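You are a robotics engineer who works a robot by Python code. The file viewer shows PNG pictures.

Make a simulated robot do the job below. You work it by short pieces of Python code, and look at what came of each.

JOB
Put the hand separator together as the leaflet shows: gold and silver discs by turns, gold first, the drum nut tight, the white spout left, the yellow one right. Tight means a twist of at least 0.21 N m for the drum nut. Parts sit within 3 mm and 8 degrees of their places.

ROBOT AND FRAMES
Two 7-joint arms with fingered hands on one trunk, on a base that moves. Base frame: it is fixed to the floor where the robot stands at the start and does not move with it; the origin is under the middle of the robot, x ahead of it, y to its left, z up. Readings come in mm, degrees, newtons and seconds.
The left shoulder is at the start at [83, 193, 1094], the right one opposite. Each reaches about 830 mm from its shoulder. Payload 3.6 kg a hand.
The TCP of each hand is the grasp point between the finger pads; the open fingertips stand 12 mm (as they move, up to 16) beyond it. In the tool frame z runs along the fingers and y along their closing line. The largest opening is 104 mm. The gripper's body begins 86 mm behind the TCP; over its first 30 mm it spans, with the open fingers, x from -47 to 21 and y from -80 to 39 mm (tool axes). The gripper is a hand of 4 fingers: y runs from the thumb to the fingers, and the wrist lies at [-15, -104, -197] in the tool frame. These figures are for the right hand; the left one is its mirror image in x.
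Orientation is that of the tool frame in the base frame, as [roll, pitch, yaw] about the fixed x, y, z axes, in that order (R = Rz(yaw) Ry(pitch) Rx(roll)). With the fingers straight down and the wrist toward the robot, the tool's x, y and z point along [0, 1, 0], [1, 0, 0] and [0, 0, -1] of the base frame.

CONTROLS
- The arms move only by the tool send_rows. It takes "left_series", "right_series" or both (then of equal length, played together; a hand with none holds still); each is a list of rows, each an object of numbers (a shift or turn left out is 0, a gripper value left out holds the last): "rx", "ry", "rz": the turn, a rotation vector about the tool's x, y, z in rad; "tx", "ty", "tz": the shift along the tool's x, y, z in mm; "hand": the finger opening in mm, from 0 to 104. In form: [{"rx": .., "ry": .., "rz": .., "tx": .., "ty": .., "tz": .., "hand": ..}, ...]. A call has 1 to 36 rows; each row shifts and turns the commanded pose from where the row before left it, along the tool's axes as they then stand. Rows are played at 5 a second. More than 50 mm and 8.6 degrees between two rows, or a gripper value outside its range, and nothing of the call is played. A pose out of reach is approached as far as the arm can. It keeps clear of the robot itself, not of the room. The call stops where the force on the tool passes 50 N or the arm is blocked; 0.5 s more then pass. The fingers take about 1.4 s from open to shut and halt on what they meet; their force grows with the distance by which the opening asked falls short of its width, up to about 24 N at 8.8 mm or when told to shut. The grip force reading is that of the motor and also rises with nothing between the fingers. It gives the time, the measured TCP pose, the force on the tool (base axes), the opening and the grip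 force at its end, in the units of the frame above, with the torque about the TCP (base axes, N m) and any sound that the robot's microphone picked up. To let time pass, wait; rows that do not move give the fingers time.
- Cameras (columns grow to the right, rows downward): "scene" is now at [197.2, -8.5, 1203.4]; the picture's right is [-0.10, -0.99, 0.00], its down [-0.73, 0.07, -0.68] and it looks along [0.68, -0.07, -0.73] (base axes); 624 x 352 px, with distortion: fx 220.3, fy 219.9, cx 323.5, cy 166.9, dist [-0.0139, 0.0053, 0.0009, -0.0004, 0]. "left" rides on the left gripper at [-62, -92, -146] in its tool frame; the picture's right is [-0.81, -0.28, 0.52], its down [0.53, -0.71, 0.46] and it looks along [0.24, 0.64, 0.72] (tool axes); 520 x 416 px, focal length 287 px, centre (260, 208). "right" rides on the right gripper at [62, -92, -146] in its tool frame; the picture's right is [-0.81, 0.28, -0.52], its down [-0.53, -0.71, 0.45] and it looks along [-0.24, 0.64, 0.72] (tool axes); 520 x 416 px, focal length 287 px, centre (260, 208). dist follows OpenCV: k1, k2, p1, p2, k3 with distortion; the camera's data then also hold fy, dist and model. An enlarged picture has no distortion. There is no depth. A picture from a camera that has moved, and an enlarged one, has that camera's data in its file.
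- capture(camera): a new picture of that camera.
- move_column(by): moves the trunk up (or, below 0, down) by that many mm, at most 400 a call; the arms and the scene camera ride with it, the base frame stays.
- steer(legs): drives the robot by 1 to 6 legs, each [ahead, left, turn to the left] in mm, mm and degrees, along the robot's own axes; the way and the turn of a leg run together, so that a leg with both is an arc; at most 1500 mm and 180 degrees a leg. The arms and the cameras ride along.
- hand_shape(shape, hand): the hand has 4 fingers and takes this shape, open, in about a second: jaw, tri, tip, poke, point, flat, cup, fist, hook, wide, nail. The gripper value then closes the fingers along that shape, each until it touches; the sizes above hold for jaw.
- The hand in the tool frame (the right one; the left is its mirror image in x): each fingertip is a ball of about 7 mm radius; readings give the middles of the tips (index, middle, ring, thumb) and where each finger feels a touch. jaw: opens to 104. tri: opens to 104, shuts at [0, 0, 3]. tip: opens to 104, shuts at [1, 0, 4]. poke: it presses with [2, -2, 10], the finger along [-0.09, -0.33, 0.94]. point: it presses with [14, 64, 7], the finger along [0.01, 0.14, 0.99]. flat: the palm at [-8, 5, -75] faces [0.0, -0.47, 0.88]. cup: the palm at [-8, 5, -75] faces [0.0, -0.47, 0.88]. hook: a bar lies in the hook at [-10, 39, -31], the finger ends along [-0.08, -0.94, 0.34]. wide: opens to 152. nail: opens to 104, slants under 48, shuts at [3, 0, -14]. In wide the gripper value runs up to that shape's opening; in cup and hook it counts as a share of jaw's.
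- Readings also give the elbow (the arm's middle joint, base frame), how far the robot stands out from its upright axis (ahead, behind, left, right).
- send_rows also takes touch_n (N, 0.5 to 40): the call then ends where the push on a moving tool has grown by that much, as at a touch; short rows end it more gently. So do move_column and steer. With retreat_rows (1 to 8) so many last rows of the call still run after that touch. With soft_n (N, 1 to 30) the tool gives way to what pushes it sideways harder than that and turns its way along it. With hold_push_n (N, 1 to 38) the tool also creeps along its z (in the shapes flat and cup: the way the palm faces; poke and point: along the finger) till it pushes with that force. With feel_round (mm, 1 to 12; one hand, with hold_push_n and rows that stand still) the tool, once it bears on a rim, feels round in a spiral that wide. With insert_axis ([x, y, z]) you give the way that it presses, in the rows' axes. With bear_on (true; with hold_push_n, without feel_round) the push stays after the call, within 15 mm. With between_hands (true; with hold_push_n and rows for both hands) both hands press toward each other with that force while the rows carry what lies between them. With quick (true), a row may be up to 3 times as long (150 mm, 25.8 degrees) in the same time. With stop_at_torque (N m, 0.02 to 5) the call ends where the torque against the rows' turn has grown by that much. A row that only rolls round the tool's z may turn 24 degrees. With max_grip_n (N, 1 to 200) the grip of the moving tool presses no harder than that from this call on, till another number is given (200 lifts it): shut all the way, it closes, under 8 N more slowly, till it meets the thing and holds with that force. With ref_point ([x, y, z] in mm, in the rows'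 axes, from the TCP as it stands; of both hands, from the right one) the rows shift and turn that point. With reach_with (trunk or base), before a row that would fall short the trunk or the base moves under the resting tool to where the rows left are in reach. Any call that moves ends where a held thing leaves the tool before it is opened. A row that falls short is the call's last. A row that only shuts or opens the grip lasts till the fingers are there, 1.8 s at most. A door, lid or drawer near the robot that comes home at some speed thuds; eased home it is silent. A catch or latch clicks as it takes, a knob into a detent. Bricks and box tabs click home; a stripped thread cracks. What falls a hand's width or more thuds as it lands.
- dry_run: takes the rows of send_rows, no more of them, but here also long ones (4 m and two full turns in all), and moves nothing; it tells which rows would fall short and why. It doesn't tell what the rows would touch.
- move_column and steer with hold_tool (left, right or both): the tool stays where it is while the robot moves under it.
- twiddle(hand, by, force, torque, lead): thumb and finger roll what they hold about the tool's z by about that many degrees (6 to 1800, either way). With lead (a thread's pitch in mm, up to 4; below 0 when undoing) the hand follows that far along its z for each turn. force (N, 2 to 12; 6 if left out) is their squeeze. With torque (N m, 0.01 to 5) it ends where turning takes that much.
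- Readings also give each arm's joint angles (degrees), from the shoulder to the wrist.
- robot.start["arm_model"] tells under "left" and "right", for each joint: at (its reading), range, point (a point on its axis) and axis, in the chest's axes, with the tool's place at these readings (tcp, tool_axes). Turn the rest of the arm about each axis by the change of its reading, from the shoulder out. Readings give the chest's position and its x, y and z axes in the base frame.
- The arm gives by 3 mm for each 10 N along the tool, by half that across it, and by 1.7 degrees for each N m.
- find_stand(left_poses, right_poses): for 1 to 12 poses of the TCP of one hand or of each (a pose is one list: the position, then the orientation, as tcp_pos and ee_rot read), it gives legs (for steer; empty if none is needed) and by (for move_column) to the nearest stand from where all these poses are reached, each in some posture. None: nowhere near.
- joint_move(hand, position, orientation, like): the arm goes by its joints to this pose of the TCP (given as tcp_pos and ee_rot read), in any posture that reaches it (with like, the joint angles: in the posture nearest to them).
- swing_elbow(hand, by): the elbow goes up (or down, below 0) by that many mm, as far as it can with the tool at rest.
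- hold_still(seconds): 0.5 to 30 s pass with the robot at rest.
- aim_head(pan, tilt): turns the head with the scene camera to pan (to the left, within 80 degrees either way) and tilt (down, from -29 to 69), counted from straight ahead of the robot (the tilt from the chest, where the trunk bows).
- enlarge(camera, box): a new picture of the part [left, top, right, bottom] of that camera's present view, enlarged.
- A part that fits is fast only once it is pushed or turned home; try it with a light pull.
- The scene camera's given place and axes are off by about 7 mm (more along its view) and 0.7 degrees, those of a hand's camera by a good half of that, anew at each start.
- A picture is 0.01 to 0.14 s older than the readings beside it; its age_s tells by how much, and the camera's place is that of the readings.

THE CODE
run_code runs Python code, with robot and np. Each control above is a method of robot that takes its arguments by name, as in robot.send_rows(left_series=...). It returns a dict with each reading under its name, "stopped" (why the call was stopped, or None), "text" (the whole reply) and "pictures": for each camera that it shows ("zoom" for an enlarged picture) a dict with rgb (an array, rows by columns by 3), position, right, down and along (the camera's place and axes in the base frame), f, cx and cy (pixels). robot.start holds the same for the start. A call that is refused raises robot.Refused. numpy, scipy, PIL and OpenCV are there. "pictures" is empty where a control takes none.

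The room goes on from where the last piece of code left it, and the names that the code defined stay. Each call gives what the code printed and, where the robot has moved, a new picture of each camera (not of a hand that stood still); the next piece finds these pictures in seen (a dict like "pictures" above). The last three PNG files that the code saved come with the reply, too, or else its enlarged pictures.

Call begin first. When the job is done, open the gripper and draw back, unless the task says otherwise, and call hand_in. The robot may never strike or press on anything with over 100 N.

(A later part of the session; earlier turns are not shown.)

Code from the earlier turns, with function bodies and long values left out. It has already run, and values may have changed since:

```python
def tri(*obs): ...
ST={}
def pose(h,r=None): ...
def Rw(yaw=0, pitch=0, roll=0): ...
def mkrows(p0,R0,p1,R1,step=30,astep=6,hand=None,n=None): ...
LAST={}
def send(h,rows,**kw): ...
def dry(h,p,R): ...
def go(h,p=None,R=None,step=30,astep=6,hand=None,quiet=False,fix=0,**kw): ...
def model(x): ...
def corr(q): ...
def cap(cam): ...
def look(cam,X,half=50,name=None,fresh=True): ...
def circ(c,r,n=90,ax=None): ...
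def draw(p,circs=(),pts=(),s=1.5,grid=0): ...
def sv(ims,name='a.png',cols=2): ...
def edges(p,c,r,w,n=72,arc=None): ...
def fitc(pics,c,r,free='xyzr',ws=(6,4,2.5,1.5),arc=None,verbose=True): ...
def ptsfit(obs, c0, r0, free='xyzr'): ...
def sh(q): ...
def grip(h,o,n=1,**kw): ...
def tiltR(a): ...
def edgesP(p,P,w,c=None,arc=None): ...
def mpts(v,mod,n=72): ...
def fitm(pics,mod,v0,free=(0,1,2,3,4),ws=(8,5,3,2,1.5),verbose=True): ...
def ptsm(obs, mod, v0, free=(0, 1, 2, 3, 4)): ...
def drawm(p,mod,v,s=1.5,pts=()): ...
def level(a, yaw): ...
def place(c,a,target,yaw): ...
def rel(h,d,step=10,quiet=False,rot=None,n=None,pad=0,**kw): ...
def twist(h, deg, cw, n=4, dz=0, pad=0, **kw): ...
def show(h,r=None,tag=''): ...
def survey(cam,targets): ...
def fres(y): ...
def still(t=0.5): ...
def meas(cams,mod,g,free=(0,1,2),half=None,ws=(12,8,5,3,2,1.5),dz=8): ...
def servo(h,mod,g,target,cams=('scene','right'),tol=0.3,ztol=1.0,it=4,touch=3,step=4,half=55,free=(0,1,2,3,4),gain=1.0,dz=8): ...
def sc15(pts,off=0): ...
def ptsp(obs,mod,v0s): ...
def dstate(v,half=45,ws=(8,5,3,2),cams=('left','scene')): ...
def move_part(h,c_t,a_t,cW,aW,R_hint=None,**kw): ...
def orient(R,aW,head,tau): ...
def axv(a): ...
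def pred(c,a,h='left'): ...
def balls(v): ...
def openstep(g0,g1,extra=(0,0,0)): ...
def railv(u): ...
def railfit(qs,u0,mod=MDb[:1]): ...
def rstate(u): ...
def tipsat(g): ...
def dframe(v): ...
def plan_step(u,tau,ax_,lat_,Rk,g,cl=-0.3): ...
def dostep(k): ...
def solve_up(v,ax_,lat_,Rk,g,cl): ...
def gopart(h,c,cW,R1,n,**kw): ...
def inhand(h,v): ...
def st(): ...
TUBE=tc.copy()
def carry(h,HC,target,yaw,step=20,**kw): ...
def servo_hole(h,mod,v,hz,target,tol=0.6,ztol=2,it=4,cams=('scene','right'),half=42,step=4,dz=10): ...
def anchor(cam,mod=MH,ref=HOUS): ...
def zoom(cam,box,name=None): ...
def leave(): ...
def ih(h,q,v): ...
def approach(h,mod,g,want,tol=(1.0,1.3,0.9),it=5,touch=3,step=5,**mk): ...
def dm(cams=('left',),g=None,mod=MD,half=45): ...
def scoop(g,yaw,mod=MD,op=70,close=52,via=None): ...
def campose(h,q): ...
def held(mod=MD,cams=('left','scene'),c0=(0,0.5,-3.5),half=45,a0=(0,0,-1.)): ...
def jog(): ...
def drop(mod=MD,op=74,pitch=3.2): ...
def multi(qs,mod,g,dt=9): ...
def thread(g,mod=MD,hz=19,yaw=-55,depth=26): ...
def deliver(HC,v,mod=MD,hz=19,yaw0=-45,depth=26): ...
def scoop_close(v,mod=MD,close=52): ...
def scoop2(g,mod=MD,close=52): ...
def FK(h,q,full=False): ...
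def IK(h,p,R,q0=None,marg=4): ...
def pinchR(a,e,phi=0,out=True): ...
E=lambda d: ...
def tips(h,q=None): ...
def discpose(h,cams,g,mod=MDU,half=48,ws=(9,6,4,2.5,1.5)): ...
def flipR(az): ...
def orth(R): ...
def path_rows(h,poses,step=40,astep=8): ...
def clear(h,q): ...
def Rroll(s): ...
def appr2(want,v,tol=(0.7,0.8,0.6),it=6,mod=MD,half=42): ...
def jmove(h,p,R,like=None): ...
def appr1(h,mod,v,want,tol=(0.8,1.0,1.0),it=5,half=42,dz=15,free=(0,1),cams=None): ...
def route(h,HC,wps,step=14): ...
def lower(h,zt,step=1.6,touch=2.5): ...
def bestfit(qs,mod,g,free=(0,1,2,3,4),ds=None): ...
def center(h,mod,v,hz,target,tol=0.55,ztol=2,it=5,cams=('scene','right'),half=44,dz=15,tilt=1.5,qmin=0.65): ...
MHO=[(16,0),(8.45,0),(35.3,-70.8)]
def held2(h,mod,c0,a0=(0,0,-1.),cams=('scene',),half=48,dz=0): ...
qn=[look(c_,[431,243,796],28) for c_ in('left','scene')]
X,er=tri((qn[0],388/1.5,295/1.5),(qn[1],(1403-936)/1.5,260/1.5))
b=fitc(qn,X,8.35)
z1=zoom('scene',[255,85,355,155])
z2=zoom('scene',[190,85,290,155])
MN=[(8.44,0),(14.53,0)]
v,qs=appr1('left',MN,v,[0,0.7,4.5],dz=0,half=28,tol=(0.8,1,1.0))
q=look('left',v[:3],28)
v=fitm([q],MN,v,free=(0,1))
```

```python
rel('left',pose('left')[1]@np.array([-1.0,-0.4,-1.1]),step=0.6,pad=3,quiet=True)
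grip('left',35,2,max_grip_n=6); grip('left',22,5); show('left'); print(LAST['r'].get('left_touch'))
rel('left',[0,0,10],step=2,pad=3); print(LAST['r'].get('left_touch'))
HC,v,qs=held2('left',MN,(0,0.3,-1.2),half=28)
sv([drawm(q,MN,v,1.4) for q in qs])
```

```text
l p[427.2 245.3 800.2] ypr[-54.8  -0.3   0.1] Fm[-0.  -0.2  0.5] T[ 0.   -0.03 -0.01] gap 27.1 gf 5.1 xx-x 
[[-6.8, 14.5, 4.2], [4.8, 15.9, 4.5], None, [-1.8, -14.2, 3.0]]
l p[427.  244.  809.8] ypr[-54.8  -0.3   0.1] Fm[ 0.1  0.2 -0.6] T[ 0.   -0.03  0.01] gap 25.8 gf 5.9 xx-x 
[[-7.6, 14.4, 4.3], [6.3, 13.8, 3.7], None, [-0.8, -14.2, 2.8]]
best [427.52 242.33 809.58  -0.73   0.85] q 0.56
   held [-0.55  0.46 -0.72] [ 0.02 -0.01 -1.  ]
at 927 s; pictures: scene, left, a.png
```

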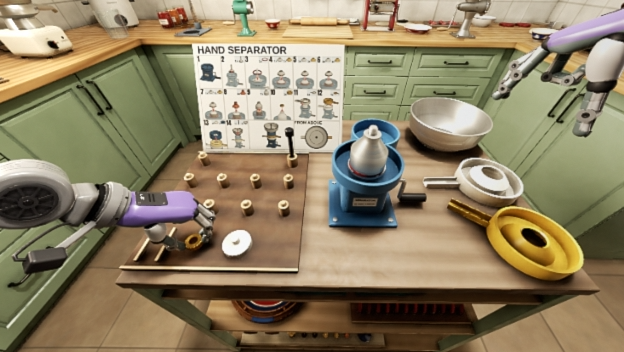

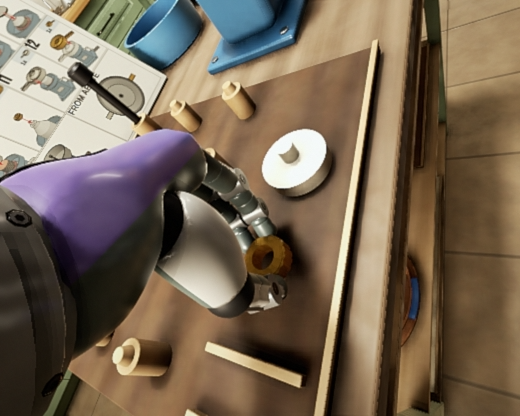

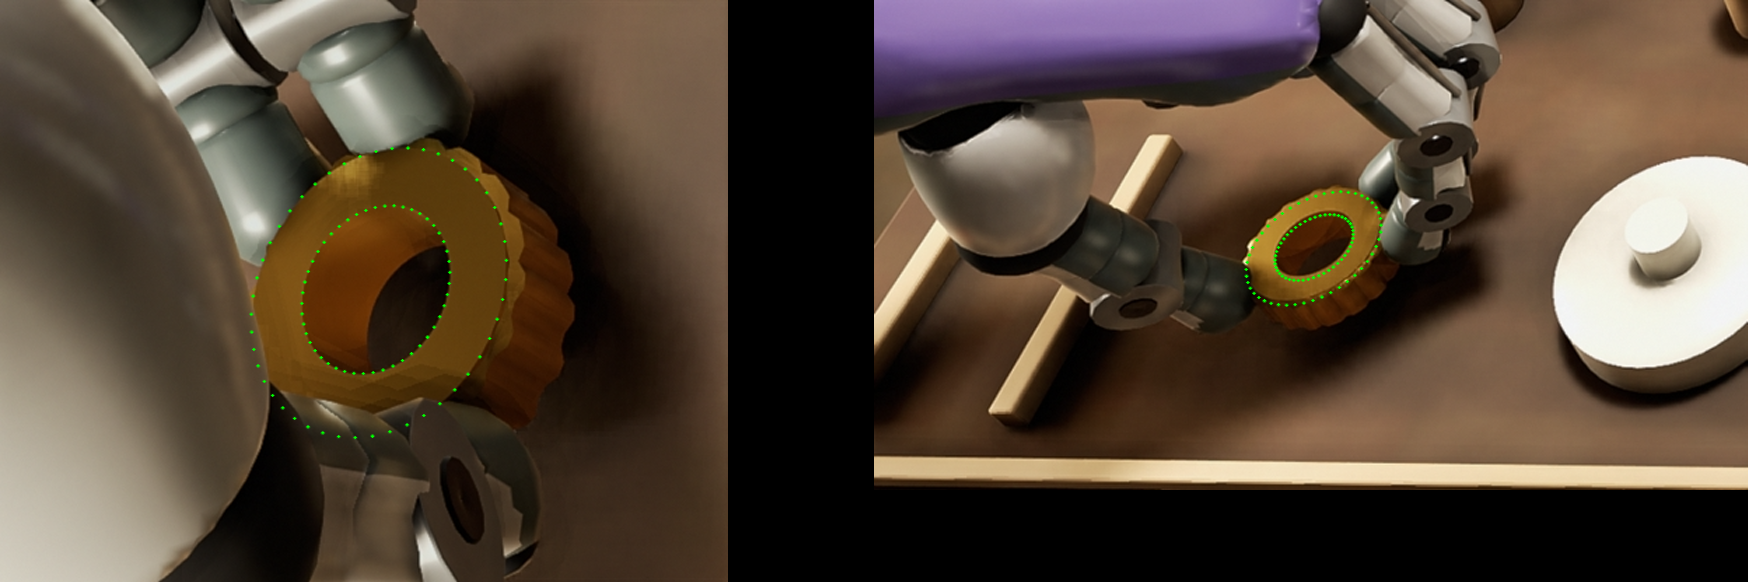

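```python
HC=(np.array([-0.5,0.4,-0.8]),np.array([0,0,-1.]))
ok=route('left',HC,[([435,235,880],-55),([500,60,1030],-55),([TUBE[0],TUBE[1],1025],-55)],step=14)
show('left')
if ok:
    HC2,v,qs=held2('left',MN,HC[0],HC[1],half=28); anchor('scene'); anchor('right')
    q2=[look(c_,v[:3]+[0,0,-10],30) for c_ in('scene','right')]; v=bestfit(q2,MN,v)
    sv([drawm(q,MN,v,1.2) for q in q2+qs[:1]])
```

```text
l p[ 541.2  -98.  1022.9] ypr[-55.1  -0.    0.2] F[ 0.7 -0.3 -0.4] T[0.04 0.02 0.03] gap 25.8 gf 6.3 xx-x 
best [ 542.5   -99.05 1022.9    -0.81    0.7 ] q 0.81
   held [-0.53  1.04 -0.06] [ 0.02 -0.01 -1.  ]
anchor scene [-0.25 -0.09  0.  ] q 0.98
anchor right [-0.99  0.95  0.  ] q 0.96
best [ 541.13  -98.62 1023.68   -0.99    1.03] q 0.94
at 936 s; pictures: scene, left, a.png
```

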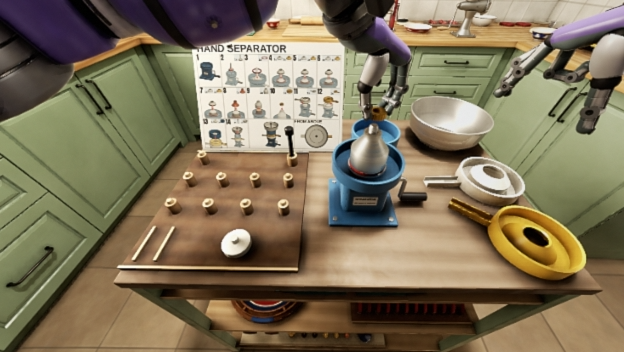

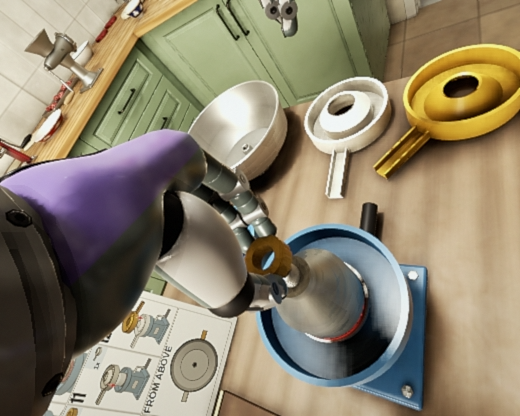

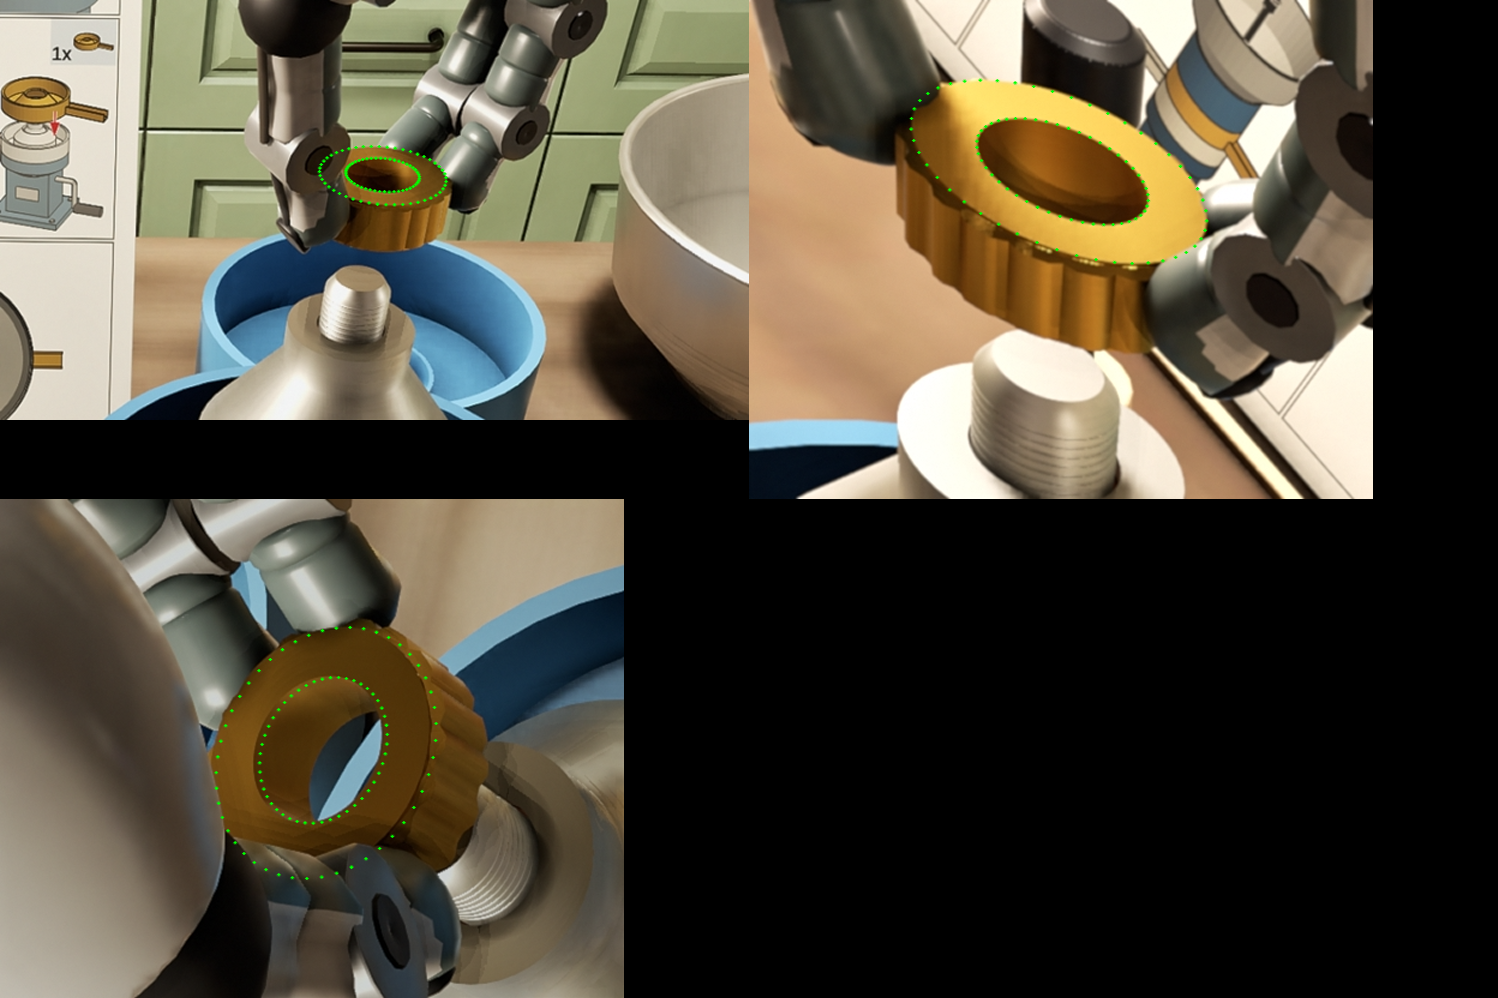

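```python
tt=fitc(q2,TUBE,6.1,ws=(4,2.5,1.5))
T2=tt[0].copy()
ok,v,qs=center('left',MN,v,-11.6,[T2[0],T2[1],T2[2]+4],tol=0.5,half=30,dz=-8,tilt=1.2)
if ok:
    z0=pose('left')[0][2]
    r=lower('left',z0-18,step=0.8,touch=2.5); show('left')
    qs=[look(c_,[542,-97.5,995],30) for c_ in('scene','right')]
    v=bestfit(qs,MN,v-[0,0,z0-pose('left')[0][2],0,0])
sv([drawm(q,MN,v) for q in qs])
```

```text
c [541.1  -97.76 995.89] r 6.01 med 0.23 144
best [ 541.15  -98.63 1023.67   -0.97    1.08] q 0.95
   off [-0.17 -1.06 12.19] tilt 1.5
best [ 540.87  -98.23 1013.3     0.4    -0.77] q 0.94
   off [-0.07 -0.38  1.81] tilt 0.9
l p[541.  -96.1 998.3] ypr[-55.1  -0.4   1.4] F[-0.2  0.6  0.4] T[ 0.02 -0.02  0.  ] gap 26.4 gf 6.5 xx-x {'stopped': 'stopped in row 20 (left hand): the force on the tool changed by as much as was asked; the commanded pose now l'}
l p[541.  -96.1 998.3] ypr[-55.1  -0.4   1.4] F[-0.2  0.6  0.4] T[ 0.02 -0.02  0.  ] gap 26.4 gf 6.5 xx-x {'stopped': 'stopped in row 20 (left hand): the force on the tool changed by as much as was asked; the commanded pose now l'}
best [540.75 -98.01 999.52   0.15  -0.02] q 0.95
at 942 s; pictures: scene, left, a.png
```

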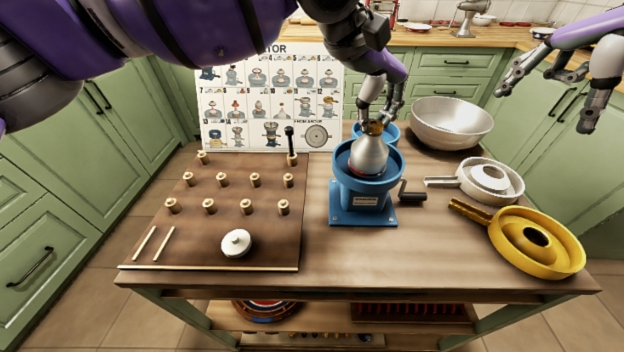

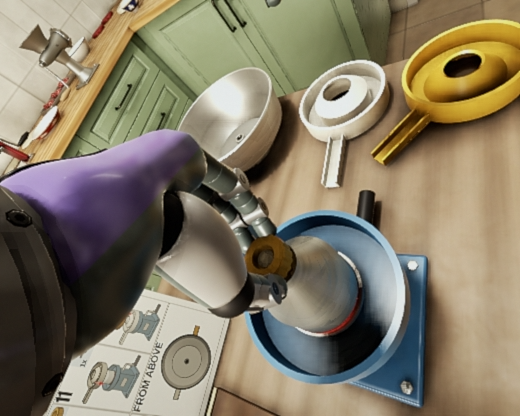

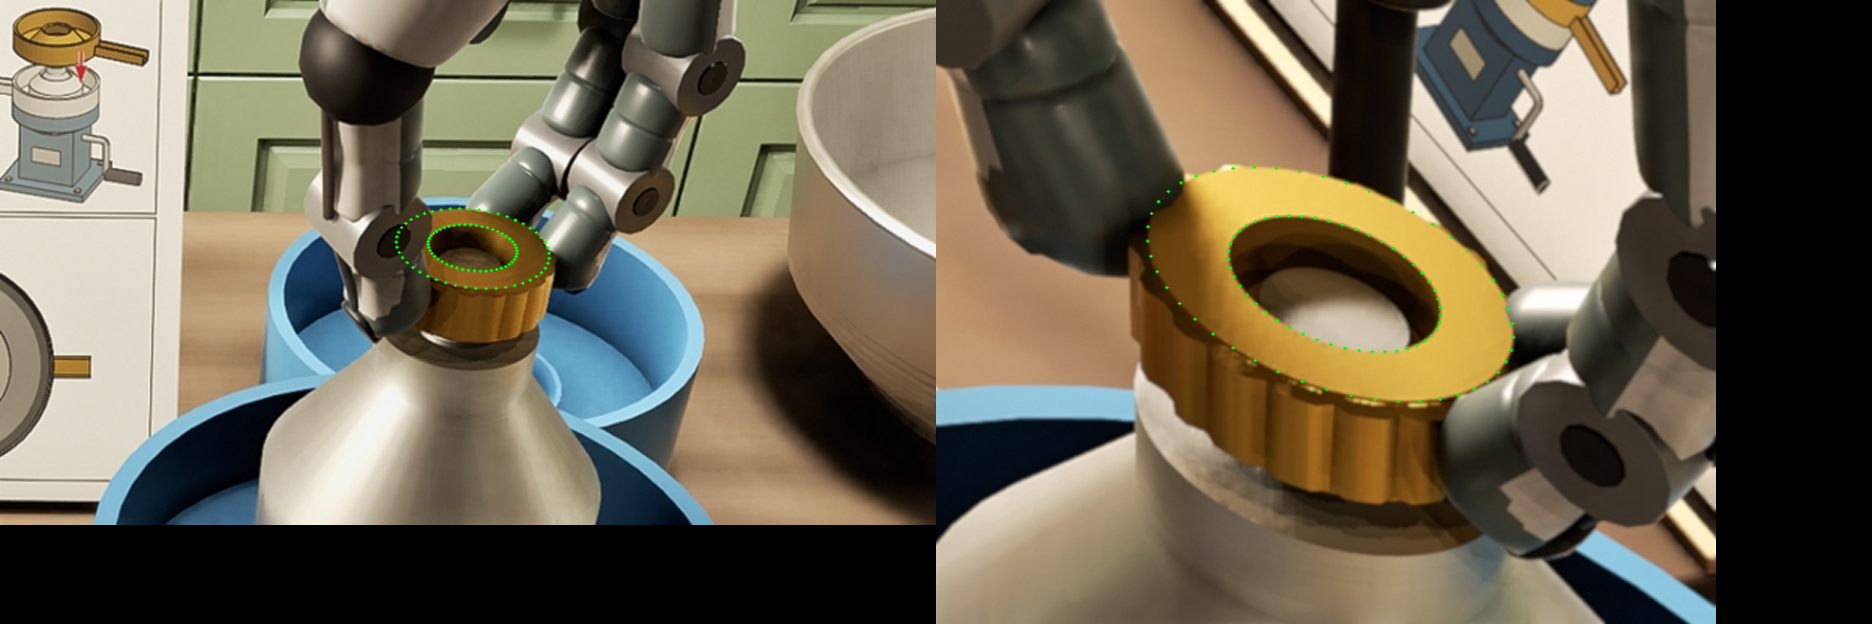

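```python
def nutz(g,name=None):
    qs=[look(c_,[541.3,-97.7,g-4],28) for c_ in('scene','right')]
    v=bestfit(qs,MN,[540.9,-97.9,g,0,0],free=(0,1,2)); return v,qs
p,R=pose('left'); cw=p+R@np.array([-0.5,0.6,-0.5]); print(cw)
r=twist('left',-45,cw,n=9,pad=2,hold_push_n=2,stop_at_torque=0.15); show('left',r); print(r['text'])
v,qs=nutz(999.3); sv([drawm(q,MN,v) for q in qs])
```

```text
[540.95 -96.92 998.78]
l p[541.6 -97.4 998.5] ypr[-100.1   -0.5    1.6] Fm[0.7 0.1 1.6] T[-0.02  0.02  0.01] gap 26.3 gf 6.4 xx-x 
clock: 944.5
left_tcp_pos: [720.0, -164.5, 998.5]
left_ee_rot: [-179.5, -1.6, 6.8]
left_contact_force: [0.8, -0.2, 1.3]
left_mean force: [0.69, 0.27, 1.65]
left_ft_torque: [-0.02, 0.01, 0.01]
left_finger_gap: 26.3
left_gripper_force: 6.4
left_shape: tri
left_fingertips: [[-8.9, 19.4, 3.8], [8.3, 18.7, 2.4], [25.9, -3.5, -65.7], [-0.5, -20.0, 3.1]]
left_touch: [[-7.5, 15.4, 3.7], [4.8, 13.6, 3.2], -, [-1.0, -14.0, 2.2]]
left_joint angles: [125.5, 10.8, -72.7, 68.6, 108.8, -78.8, -41.9]
left_elbow: [489.6, 99.0, 1109.6]
right_tcp_pos: [745.3, -390.9, 1053.5]
right_ee_rot: [-179.9, -0.2, 126.7]
right_contact_force: [1.4, -0.6, 0.2]
right_mean force: [0.32, 0.25, -0.16]
right_ft_torque: [-0.03, -0.01, 0.03]
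right_finger_gap: 97.7
right_gripper_force: 0.0
right_shape: tri
right_fingertips: [[8.6, 57.7, 3.3], [-8.4, 57.7, 3.9], [-24.5, -6.6, -55.7], [-0.3, -57.3, 1.7]]
right_joint angles: [122.0, 75.3, -57.8, 107.9, -88.9, 83.6, -166.5]
right_elbow: [494.6, -643.4, 1102.5]
left joints allow a turn about the tool's z of: [40.0, -170.0]
trunk travel left (down, up): [-322.0, 214.0]
robot x, y, heading: [173.9, -228.8, 16.9]
stands out: [620.0, 280.0, 298.0, 557.0]
chest position: [241.1, -212.0, 1102.2]
chest axes: [[0.8014, 0.2426, -0.5467], [-0.2898, 0.9571, 0.0], [0.5232, 0.1584, 0.8373]]
head pan, tilt: [0.0, 42.0]
best [540.67 -97.62 999.24   0.     0.  ] q 0.86
at 945 s; pictures: scene, left, a.png
```

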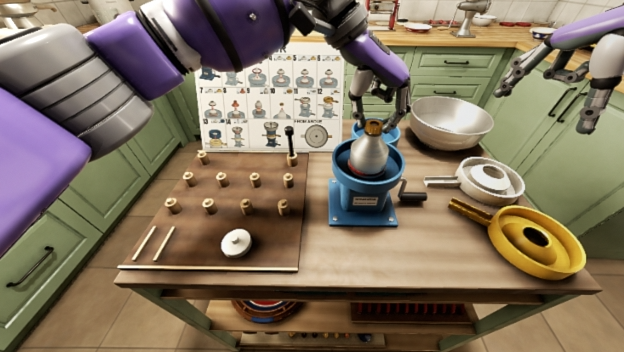

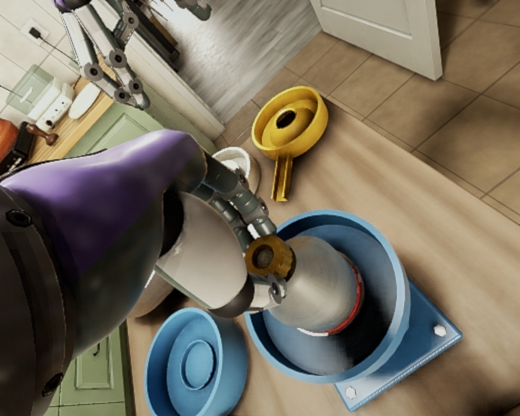

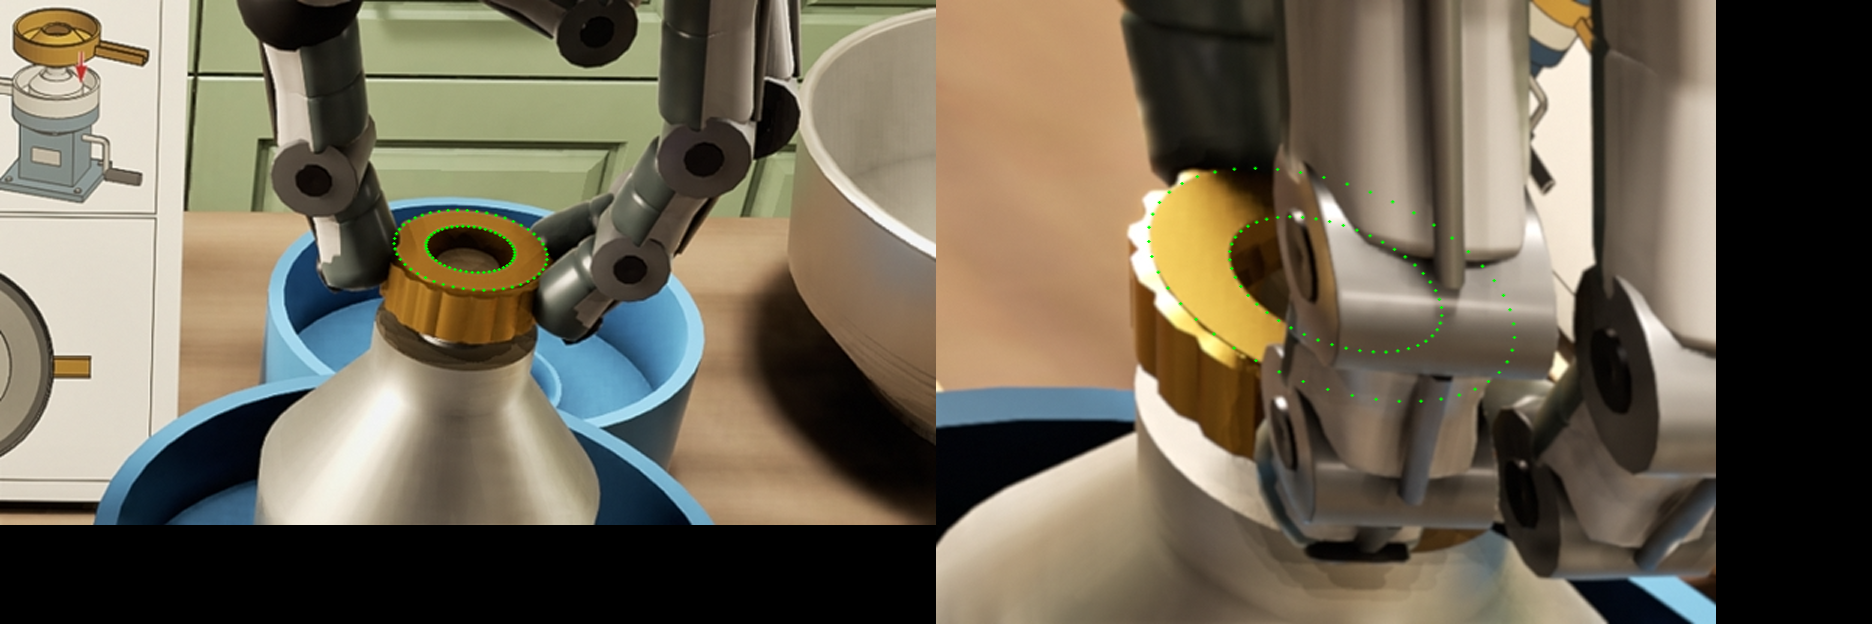

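```python
CW=np.array([541.0,-97.2]); cN=np.array([-0.3,0.5,0])
def yawof(h): 
    R=pose(h)[1]; return np.degrees(np.arctan2(R[1,1],R[0,1]))
def regrip(zt,yaw=10,force=6,close=22):
    grip('left',44,3)
    twist('left',yaw-yawof('left'),CW,n=14)
    R=Rw(yaw); p=np.r_[CW,zt]-R@cN
    p0,R0=pose('left'); send('left',mkrows(p0,R0,p,R,2,2)+[dict(tx=0.0)]*2)
    grip('left',35,1,max_grip_n=force); grip('left',close,4)
NZ=[999.24]
def stroke(tq=0.12,deg=110,n=16,force=6):
    regrip(NZ[-1]-1.0,force=force)
    show('left'); y0=yawof('left')
    r=twist('left',-deg,CW,n=n,pad=2,hold_push_n=1.5,stop_at_torque=tq); show('left',r)
    print('turned',yawof('left')-y0)
    v,qs=nutz(NZ[-1]-0.6); NZ.append(v[2]); return r,v,qs
print(dry('left',[541,-97,998],Rw(10)))
for k in range(3):
    r,v,qs=stroke()
    if r['stopped']: break
print(NZ); sv([drawm(q,MN,v) for q in qs])
```

```text
every row is in reach
left fingertips at the last pose, as now bent (base frame): [[742.0, -163.0, 993.0], [733.0, -148.0, 994.0], [705.0, -143.0, 1064.0], [702.0, -172.0, 995.0]]
l p[538.9 -96.6 998.5] ypr[ 9.9 -0.3  0.3] Fm[ 0.4 -0.   0.1] T[ 0.01 -0.   -0.03] gap 27.5 gf 5.3 xx-x 
l p[541.6 -97.  996.7] ypr[-100.1   -0.3    0.6] Fm[-1.8  0.6  1.2] T[ 0.01 -0.01  0.04] gap 27.5 gf 5.9 xx-x 
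turned -109.99842923956285
best [541.5  -97.62 999.03   0.     0.  ] q 0.88
l p[540.6 -97.5 998.4] ypr[ 9.6 -0.   0.2] Fm[0.3 0.2 0.2] T[-0.01 -0.04  0.  ] gap 25.9 gf 6.1 xx-x 
l p[541.5 -96.4 997.8] ypr[-100.1    0.2    0.3] Fm[ 0.5 -0.4  2.3] T[0.   0.01 0.04] gap 26.3 gf 6.4 xx-x 
turned -109.70104719701943
best [540.35 -97.31 998.47   0.     0.  ] q 0.89
l p[540.8 -98.3 998.5] ypr[10.   0.1  0. ] Fm[-0.4  0.1 -0.2] T[0.02 0.03 0.04] gap 27.7 gf 3.9 xx-x 
l p[541.6 -96.5 995.8] ypr[-99.9   0.1   0. ] Fm[0.5 0.4 1.3] T[ 0.02 -0.02  0.05] gap 26.5 gf 4.6 xx-x 
turned -109.89999999999999
best [540.89 -97.59 998.14   0.     0.  ] q 0.87
[999.24, np.float64(999.0299335570556), np.float64(998.4738445432653), np.float64(998.1364879674351)]
at 982 s; pictures: scene, a.png
```

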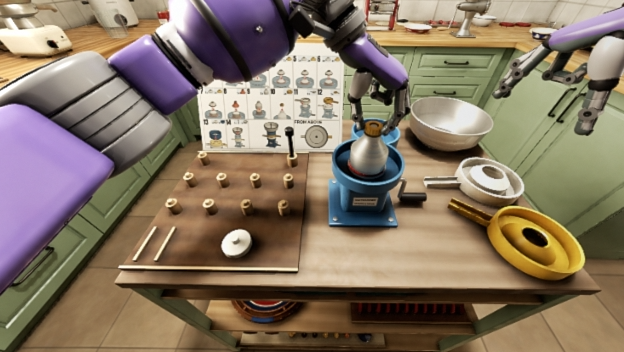

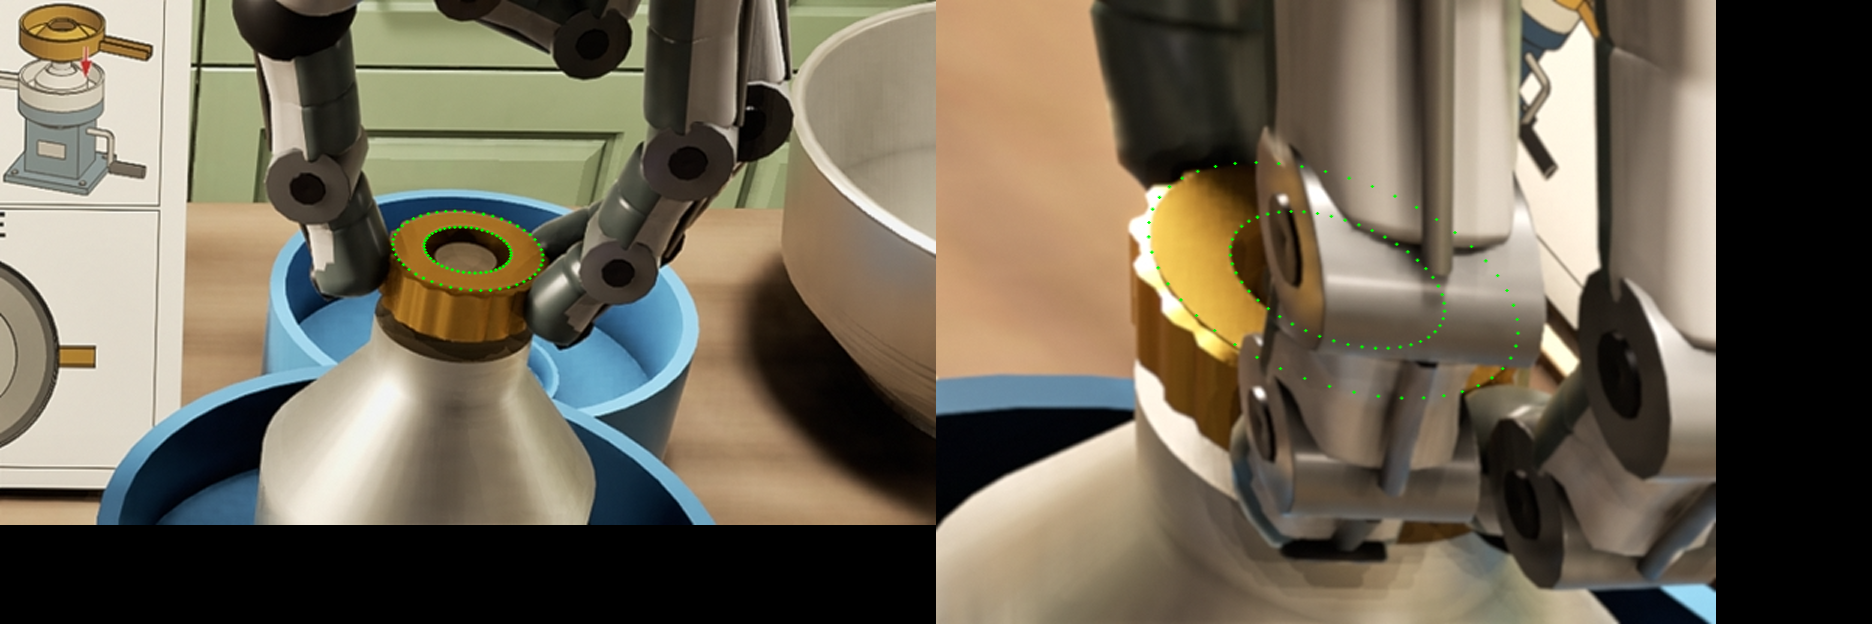

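```python
for k in range(7):
    r,v,qs=stroke()
    if r['stopped']: break
print(np.round(NZ,2)); sv([drawm(q,MN,v) for q in qs])
```

```text
l p[539.4 -96.2 996.3] ypr[ 9.7 -0.1 -0.1] Fm[ 0.8 -0.1 -0. ] T[-0.   -0.04  0.  ] gap 25.5 gf 4.0 xx-x 
l p[543.2 -96.2 994.2] ypr[-99.9  -0.1  -0.1] Fm[-0.9 -1.4  1.6] T[0.   0.01 0.03] gap 25.2 gf 5.7 xx-x 
turned -109.60000000000001
best [541.77 -96.36 997.62   0.     0.  ] q 0.86
l p[540.1 -98.6 997.2] ypr[10.  -0.3 -0.2] Fm[-0.1 -0.1  0. ] T[-0.01  0.    0.01] gap 25.5 gf 5.5 xx-x 
l p[540.1 -96.6 996.1] ypr[-99.8  -0.2   0. ] Fm[2.  0.1 1.1] T[-0.03 -0.01  0.09] gap 24.9 gf 5.9 xx-x 
turned -109.79895279500563
best [539.93 -97.43 997.16   0.     0.  ] q 0.84
l p[539.1 -94.9 996.2] ypr[ 9.8 -0.1 -0.1] Fm[-0.1 -0.   0. ] T[ 0.04 -0.02  0.01] gap 28.6 gf 4.5 xx-x 
l p[545.3 -96.7 994.7] ypr[-99.9   0.1  -0.3] Fm[-0.4 -1.3  2.3] T[-0.03  0.04  0.04] gap 25.7 gf 5.7 xx-x 
turned -109.6993018700714
best [541.19 -97.26 996.67   0.     0.  ] q 0.90
l p[541.  -98.6 996.6] ypr[9.8 0.1 0.3] Fm[-0.   0.   0.1] T[ 0.01 -0.01  0.02] gap 27.4 gf 4.3 xx-x 
l p[538.5 -96.9 994.4] ypr[-99.7   0.4   0.4] Fm[0.9 1.  1.4] T[ 0.01 -0.03  0.03] gap 25.7 gf 4.7 xx-x 
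turned -109.50226895257082
best [540.84 -97.7  996.43   0.     0.  ] q 0.87
l p[540.7 -98.3 995.9] ypr[ 9.7 -0.1  0.1] Fm[0.2 0.1 0.1] T[ 0.02  0.   -0.01] gap 25.2 gf 4.4 xx-x 
l p[539.7 -96.  993.8] ypr[-100.    -0.1    0.2] Fm[-0.8 -0.9  2.4] T[-0.03 -0.01  0.06] gap 25.0 gf 5.5 xx-x 
turned -109.69982546751784
best [541.18 -97.38 995.98   0.     0.  ] q 0.87
l p[541.1 -98.2 993.5] ypr[ 9.6 -0.   0.2] Fm[-0.1  0.   0.1] T[-0.01 -0.02 -0.02] gap 25.9 gf 5.3 xx-x 
l p[541.2 -97.5 993.2] ypr[-100.1    0.1    0. ] Fm[2.  0.2 2.3] T[0.01 0.02 0.05] gap 26.1 gf 6.5 xx-x 
turned -109.7
best [539.98 -97.39 995.56   0.     0.  ] q 0.85
l p[540.3 -97.5 993.2] ypr[10.  -0.2  0.4] Fm[ 0.2 -0.1 -0.2] T[-0.   -0.01  0.01] gap 23.8 gf 6.2 xx-x 
l p[540.8 -95.5 992.9] ypr[-100.1    0.1    0.5] Fm[ 1.5 -0.3  1.7] T[-0.04  0.    0.05] gap 24.2 gf 6.3 xx-x 
turned -110.10226891216618
best [539.97 -97.32 995.02   0.     0.  ] q 0.81
[999.24 999.03 998.47 998.14 997.62 997.16 996.67 996.43 995.98 995.56 995.02]
at 1071 s; pictures: scene, left, a.png
```

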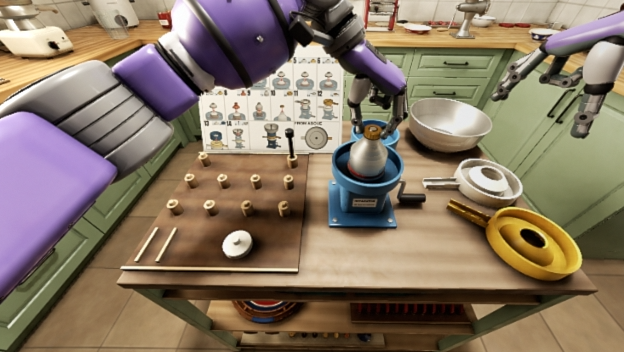

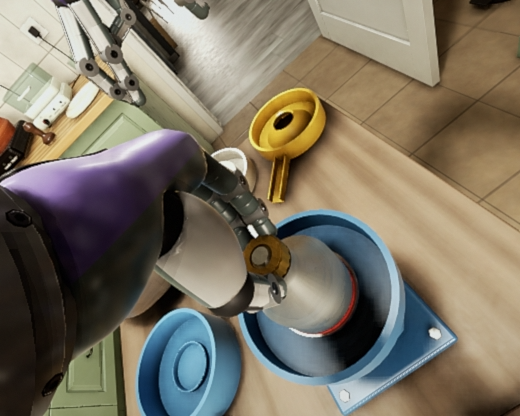

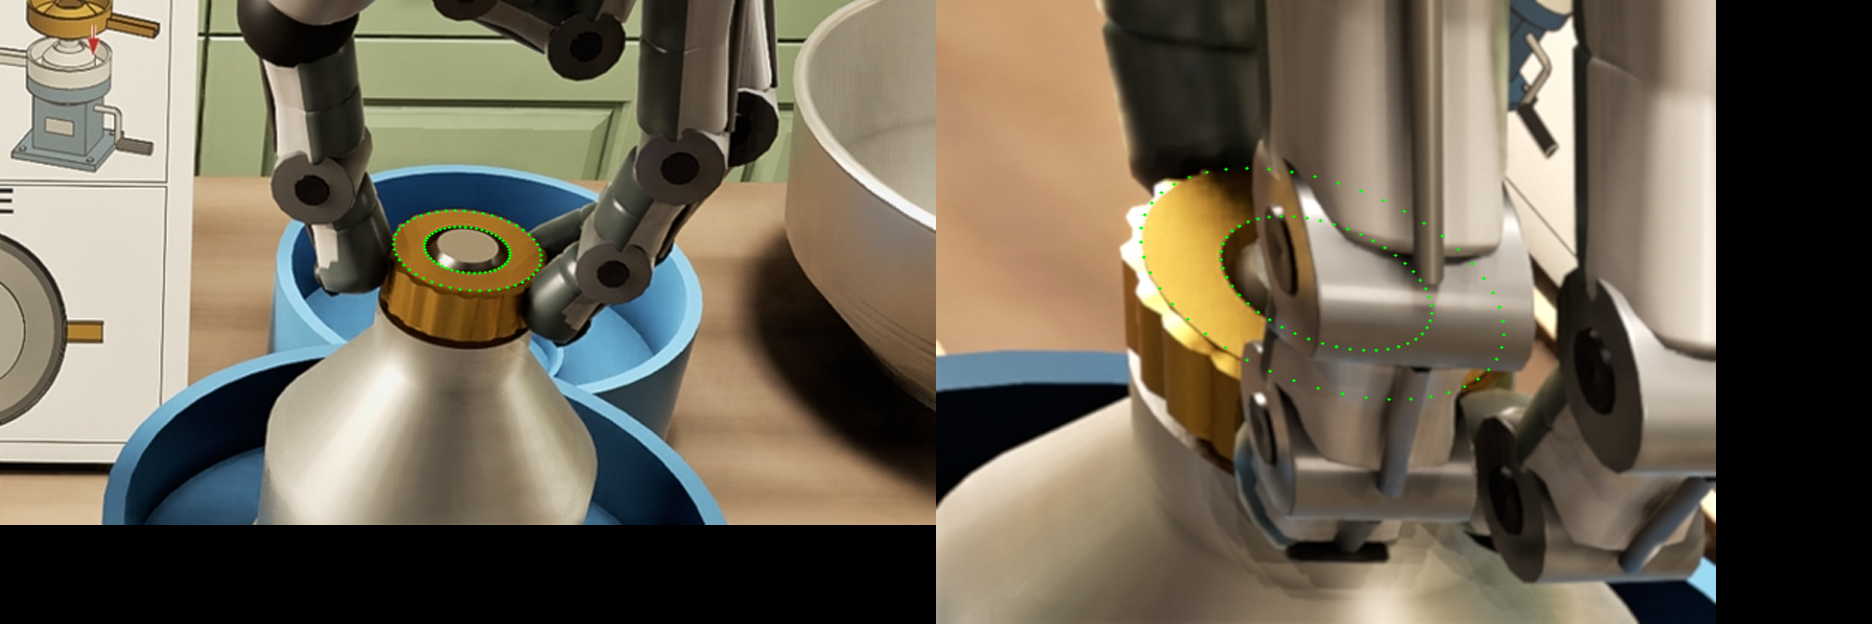

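```python
def roll(deg,n,pad=2,**kw):
    return send('left',[dict(rz=float(np.radians(deg/n)))]*n+[dict(tx=0.0)]*pad,**kw)
def stroke(tq=0.12,deg=110,n=18,force=10):
    regrip(NZ[-1]-0.7,force=force,close=20)
    show('left'); y0=yawof('left')
    r=roll(deg,n,hold_push_n=1.5,stop_at_torque=tq); show('left',r)
    print('turned',yawof('left')-y0)
    v,qs=nutz(NZ[-1]-0.4); NZ.append(v[2]); return r,v,qs
for k in range(6):
    r,v,qs=stroke()
    if r['stopped']: print(r['stopped']); break
print(np.round(NZ,2)); sv([drawm(q,MN,v) for q in qs])
```

```text
l p[540.2 -96.7 992. ] ypr[9.9 0.3 0. ] Fm[0.1 0.1 0. ] T[0.01 0.01 0.05] gap 25.5 gf 9.4 xx-x 
l p[539.4 -97.3 991.5] ypr[-100.     0.3    0.4] Fm[ 1.9 -0.2  1.3] T[0.   0.01 0.06] gap 25.6 gf 10.4 xx-x 
turned -109.9020943972282
best [538.53 -97.72 994.53   0.     0.  ] q 0.72
l p[541.  -97.9 991.3] ypr[10.  -0.   0.1] Fm[-0.2  0.1  0.1] T[0.01 0.02 0.01] gap 25.8 gf 10.0 xx-x 
l p[540.2 -96.7 990.6] ypr[-99.8  -0.   -0.2] Fm[ 1.  -0.8  1.1] T[-0.02  0.05 -0.01] gap 22.4 gf 5.4 xx-x 
turned -109.8
best [538.55 -96.93 993.89   0.     0.  ] q 0.66
l p[540.4 -96.  992.9] ypr[ 9.9 -0.3  0.1] Fm[-0.  -0.1  0.1] T[0.03 0.02 0.06] gap 25.6 gf 6.6 xx-x 
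l p[540.8 -97.4 992.6] ypr[-100.1    0.1   -0.1] Fm[ 2.4 -0.2  1.5] T[-0.04 -0.05  0.06] gap 26.5 gf 9.5 xx-x 
turned -110.00034907028092
best [540.16 -97.52 993.77   0.     0.  ] q 0.78
l p[540.8 -98.  990.7] ypr[9.8 0.1 0.4] Fm[-0.3 -0.2 -0.2] T[-0.01  0.03  0.02] gap 26.4 gf 10.4 xx-x 
l p[539.8 -99.6 992.3] ypr[-29.3   0.3   0.1] F[-2.1 -1.7 -0.4] T[ 0.04 -0.    0.15] gap 25.4 gf 9.7 xx-x {'stopped': 'stopped in row 7 (left hand): the torque grew by the amount asked; the commanded pose is now the measured one'}
turned -39.0998254765561
best [541.68 -96.93 993.5    0.     0.  ] q 0.79
stopped in row 7 (left hand): the torque grew by the amount asked; the commanded pose is now the measured one
[999.24 999.03 998.47 998.14 997.62 997.16 996.67 996.43 995.98 995.56 995.02 994.53 993.89 993.77 993.5 ]
at 1121 s; pictures: scene, left, a.png
```

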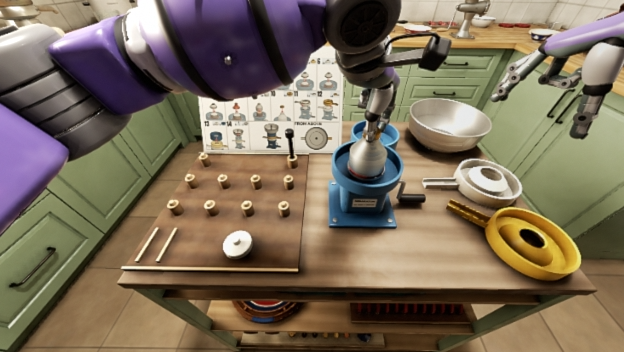

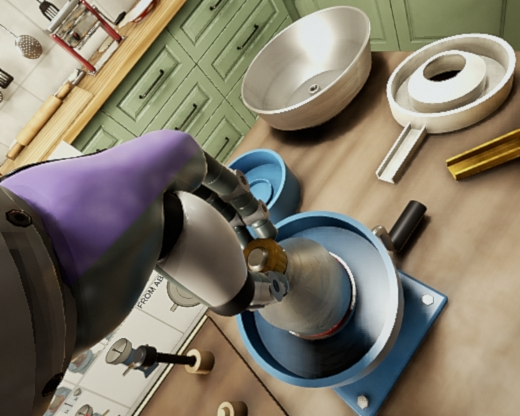

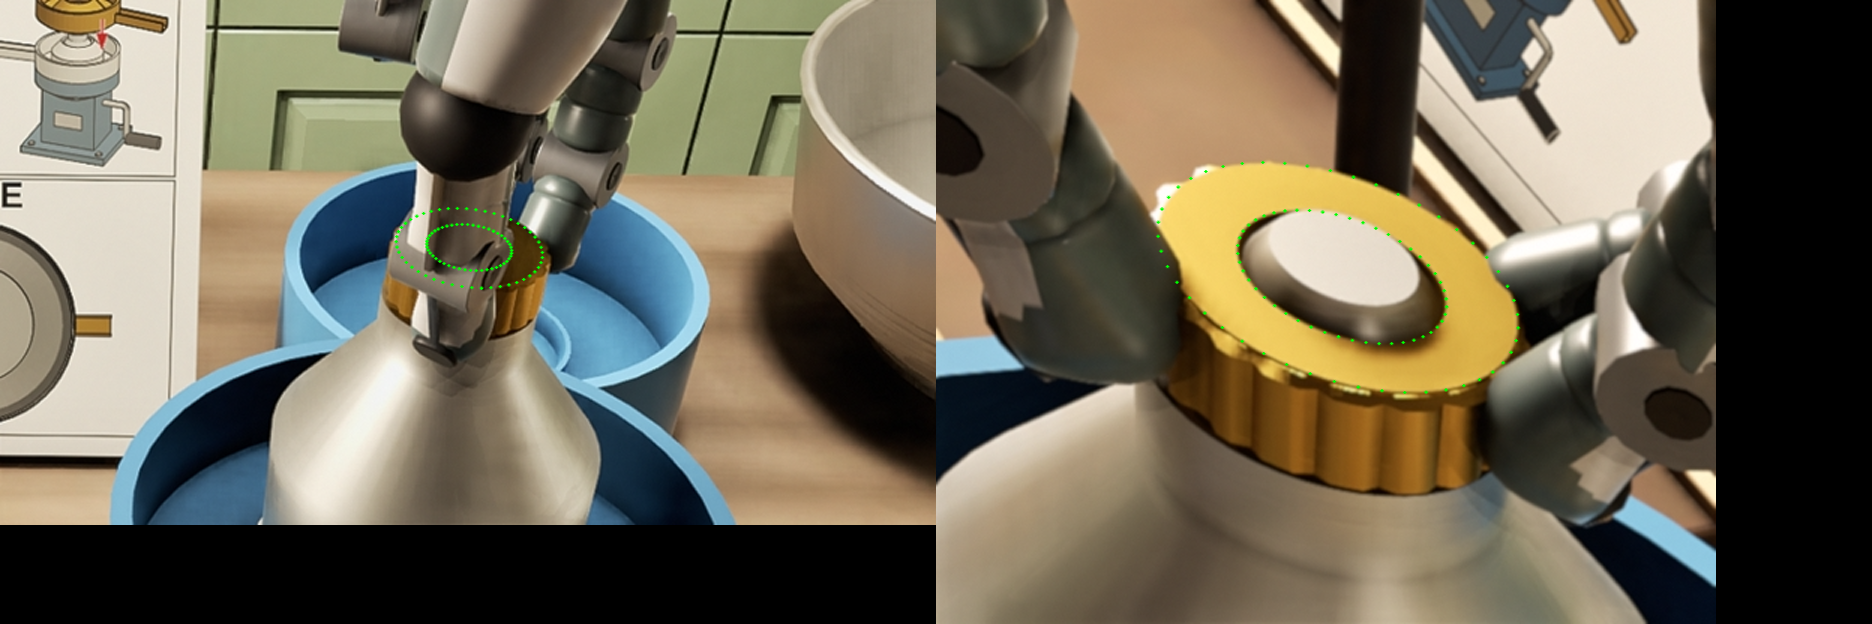

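```python
def tqz(n=4,h='left'):
    t=[send(h,[dict(tx=0.0)]*2)[h+'_ft_torque'][2] for i in range(n)]; return np.mean(t),t
grip('left',10,4,max_grip_n=20); show('left'); print(tqz())
q0n=look('right',[541.3,-97.7,988],24)
for k in range(12):
    r=roll(2.5,2,pad=2,stop_at_torque=0.15); m,t=tqz(3); print(round(yawof('left'),1),round(m,3),t,ST['left_finger_gap'],ST['left_gripper_force'],r.get('heard'),r['stopped'],LAST['r']['left_mean force'])
    if m>0.255 or r.get('heard'): break
sv([draw(q0n,(),(),1.5),draw(look('right',[541.3,-97.7,988],24),(),(),1.5)])
```

```text
l p[539.6 -99.7 992.2] ypr[-29.3   0.3   0.1] Fm[-2.4 -1.9  0.2] T[-0.01  0.01  0.13] gap 23.0 gf 20.2 xx-x 
(np.float64(0.14500000000000002), [0.14, 0.15, 0.15, 0.14])
-31.5 0.193 [0.19, 0.19, 0.2] 22.8 19.7 None None [-3.68, -3.19, -0.22]
-34.1 0.153 [0.18, 0.16, 0.12] 21.9 20.2 None None [-1.8, -2.42, 2.11]
-36.5 0.173 [0.19, 0.15, 0.18] 21.9 20.1 None None [-1.43, -2.42, 1.34]
-38.9 0.163 [0.18, 0.16, 0.15] 22.2 19.8 None None [-2.59, -2.74, 1.34]
-41.3 0.2 [0.2, 0.2, 0.2] 22.1 19.8 None None [-3.69, -3.24, 1.43]
-43.7 0.22 [0.22, 0.22, 0.22] 22.1 19.9 None None [-3.41, -1.57, 2.31]
-46.3 0.21 [0.21, 0.21, 0.21] 22.1 20.0 None None [-2.87, -1.71, 0.06]
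-48.7 0.213 [0.22, 0.2, 0.22] 22.2 20.3 None None [-2.94, -2.26, 0.91]
-51.0 0.27 [0.25, 0.29, 0.27] 22.2 19.7 None None [-4.61, -1.03, 1.1]
at 1146 s; pictures: scene, left, a.png
```

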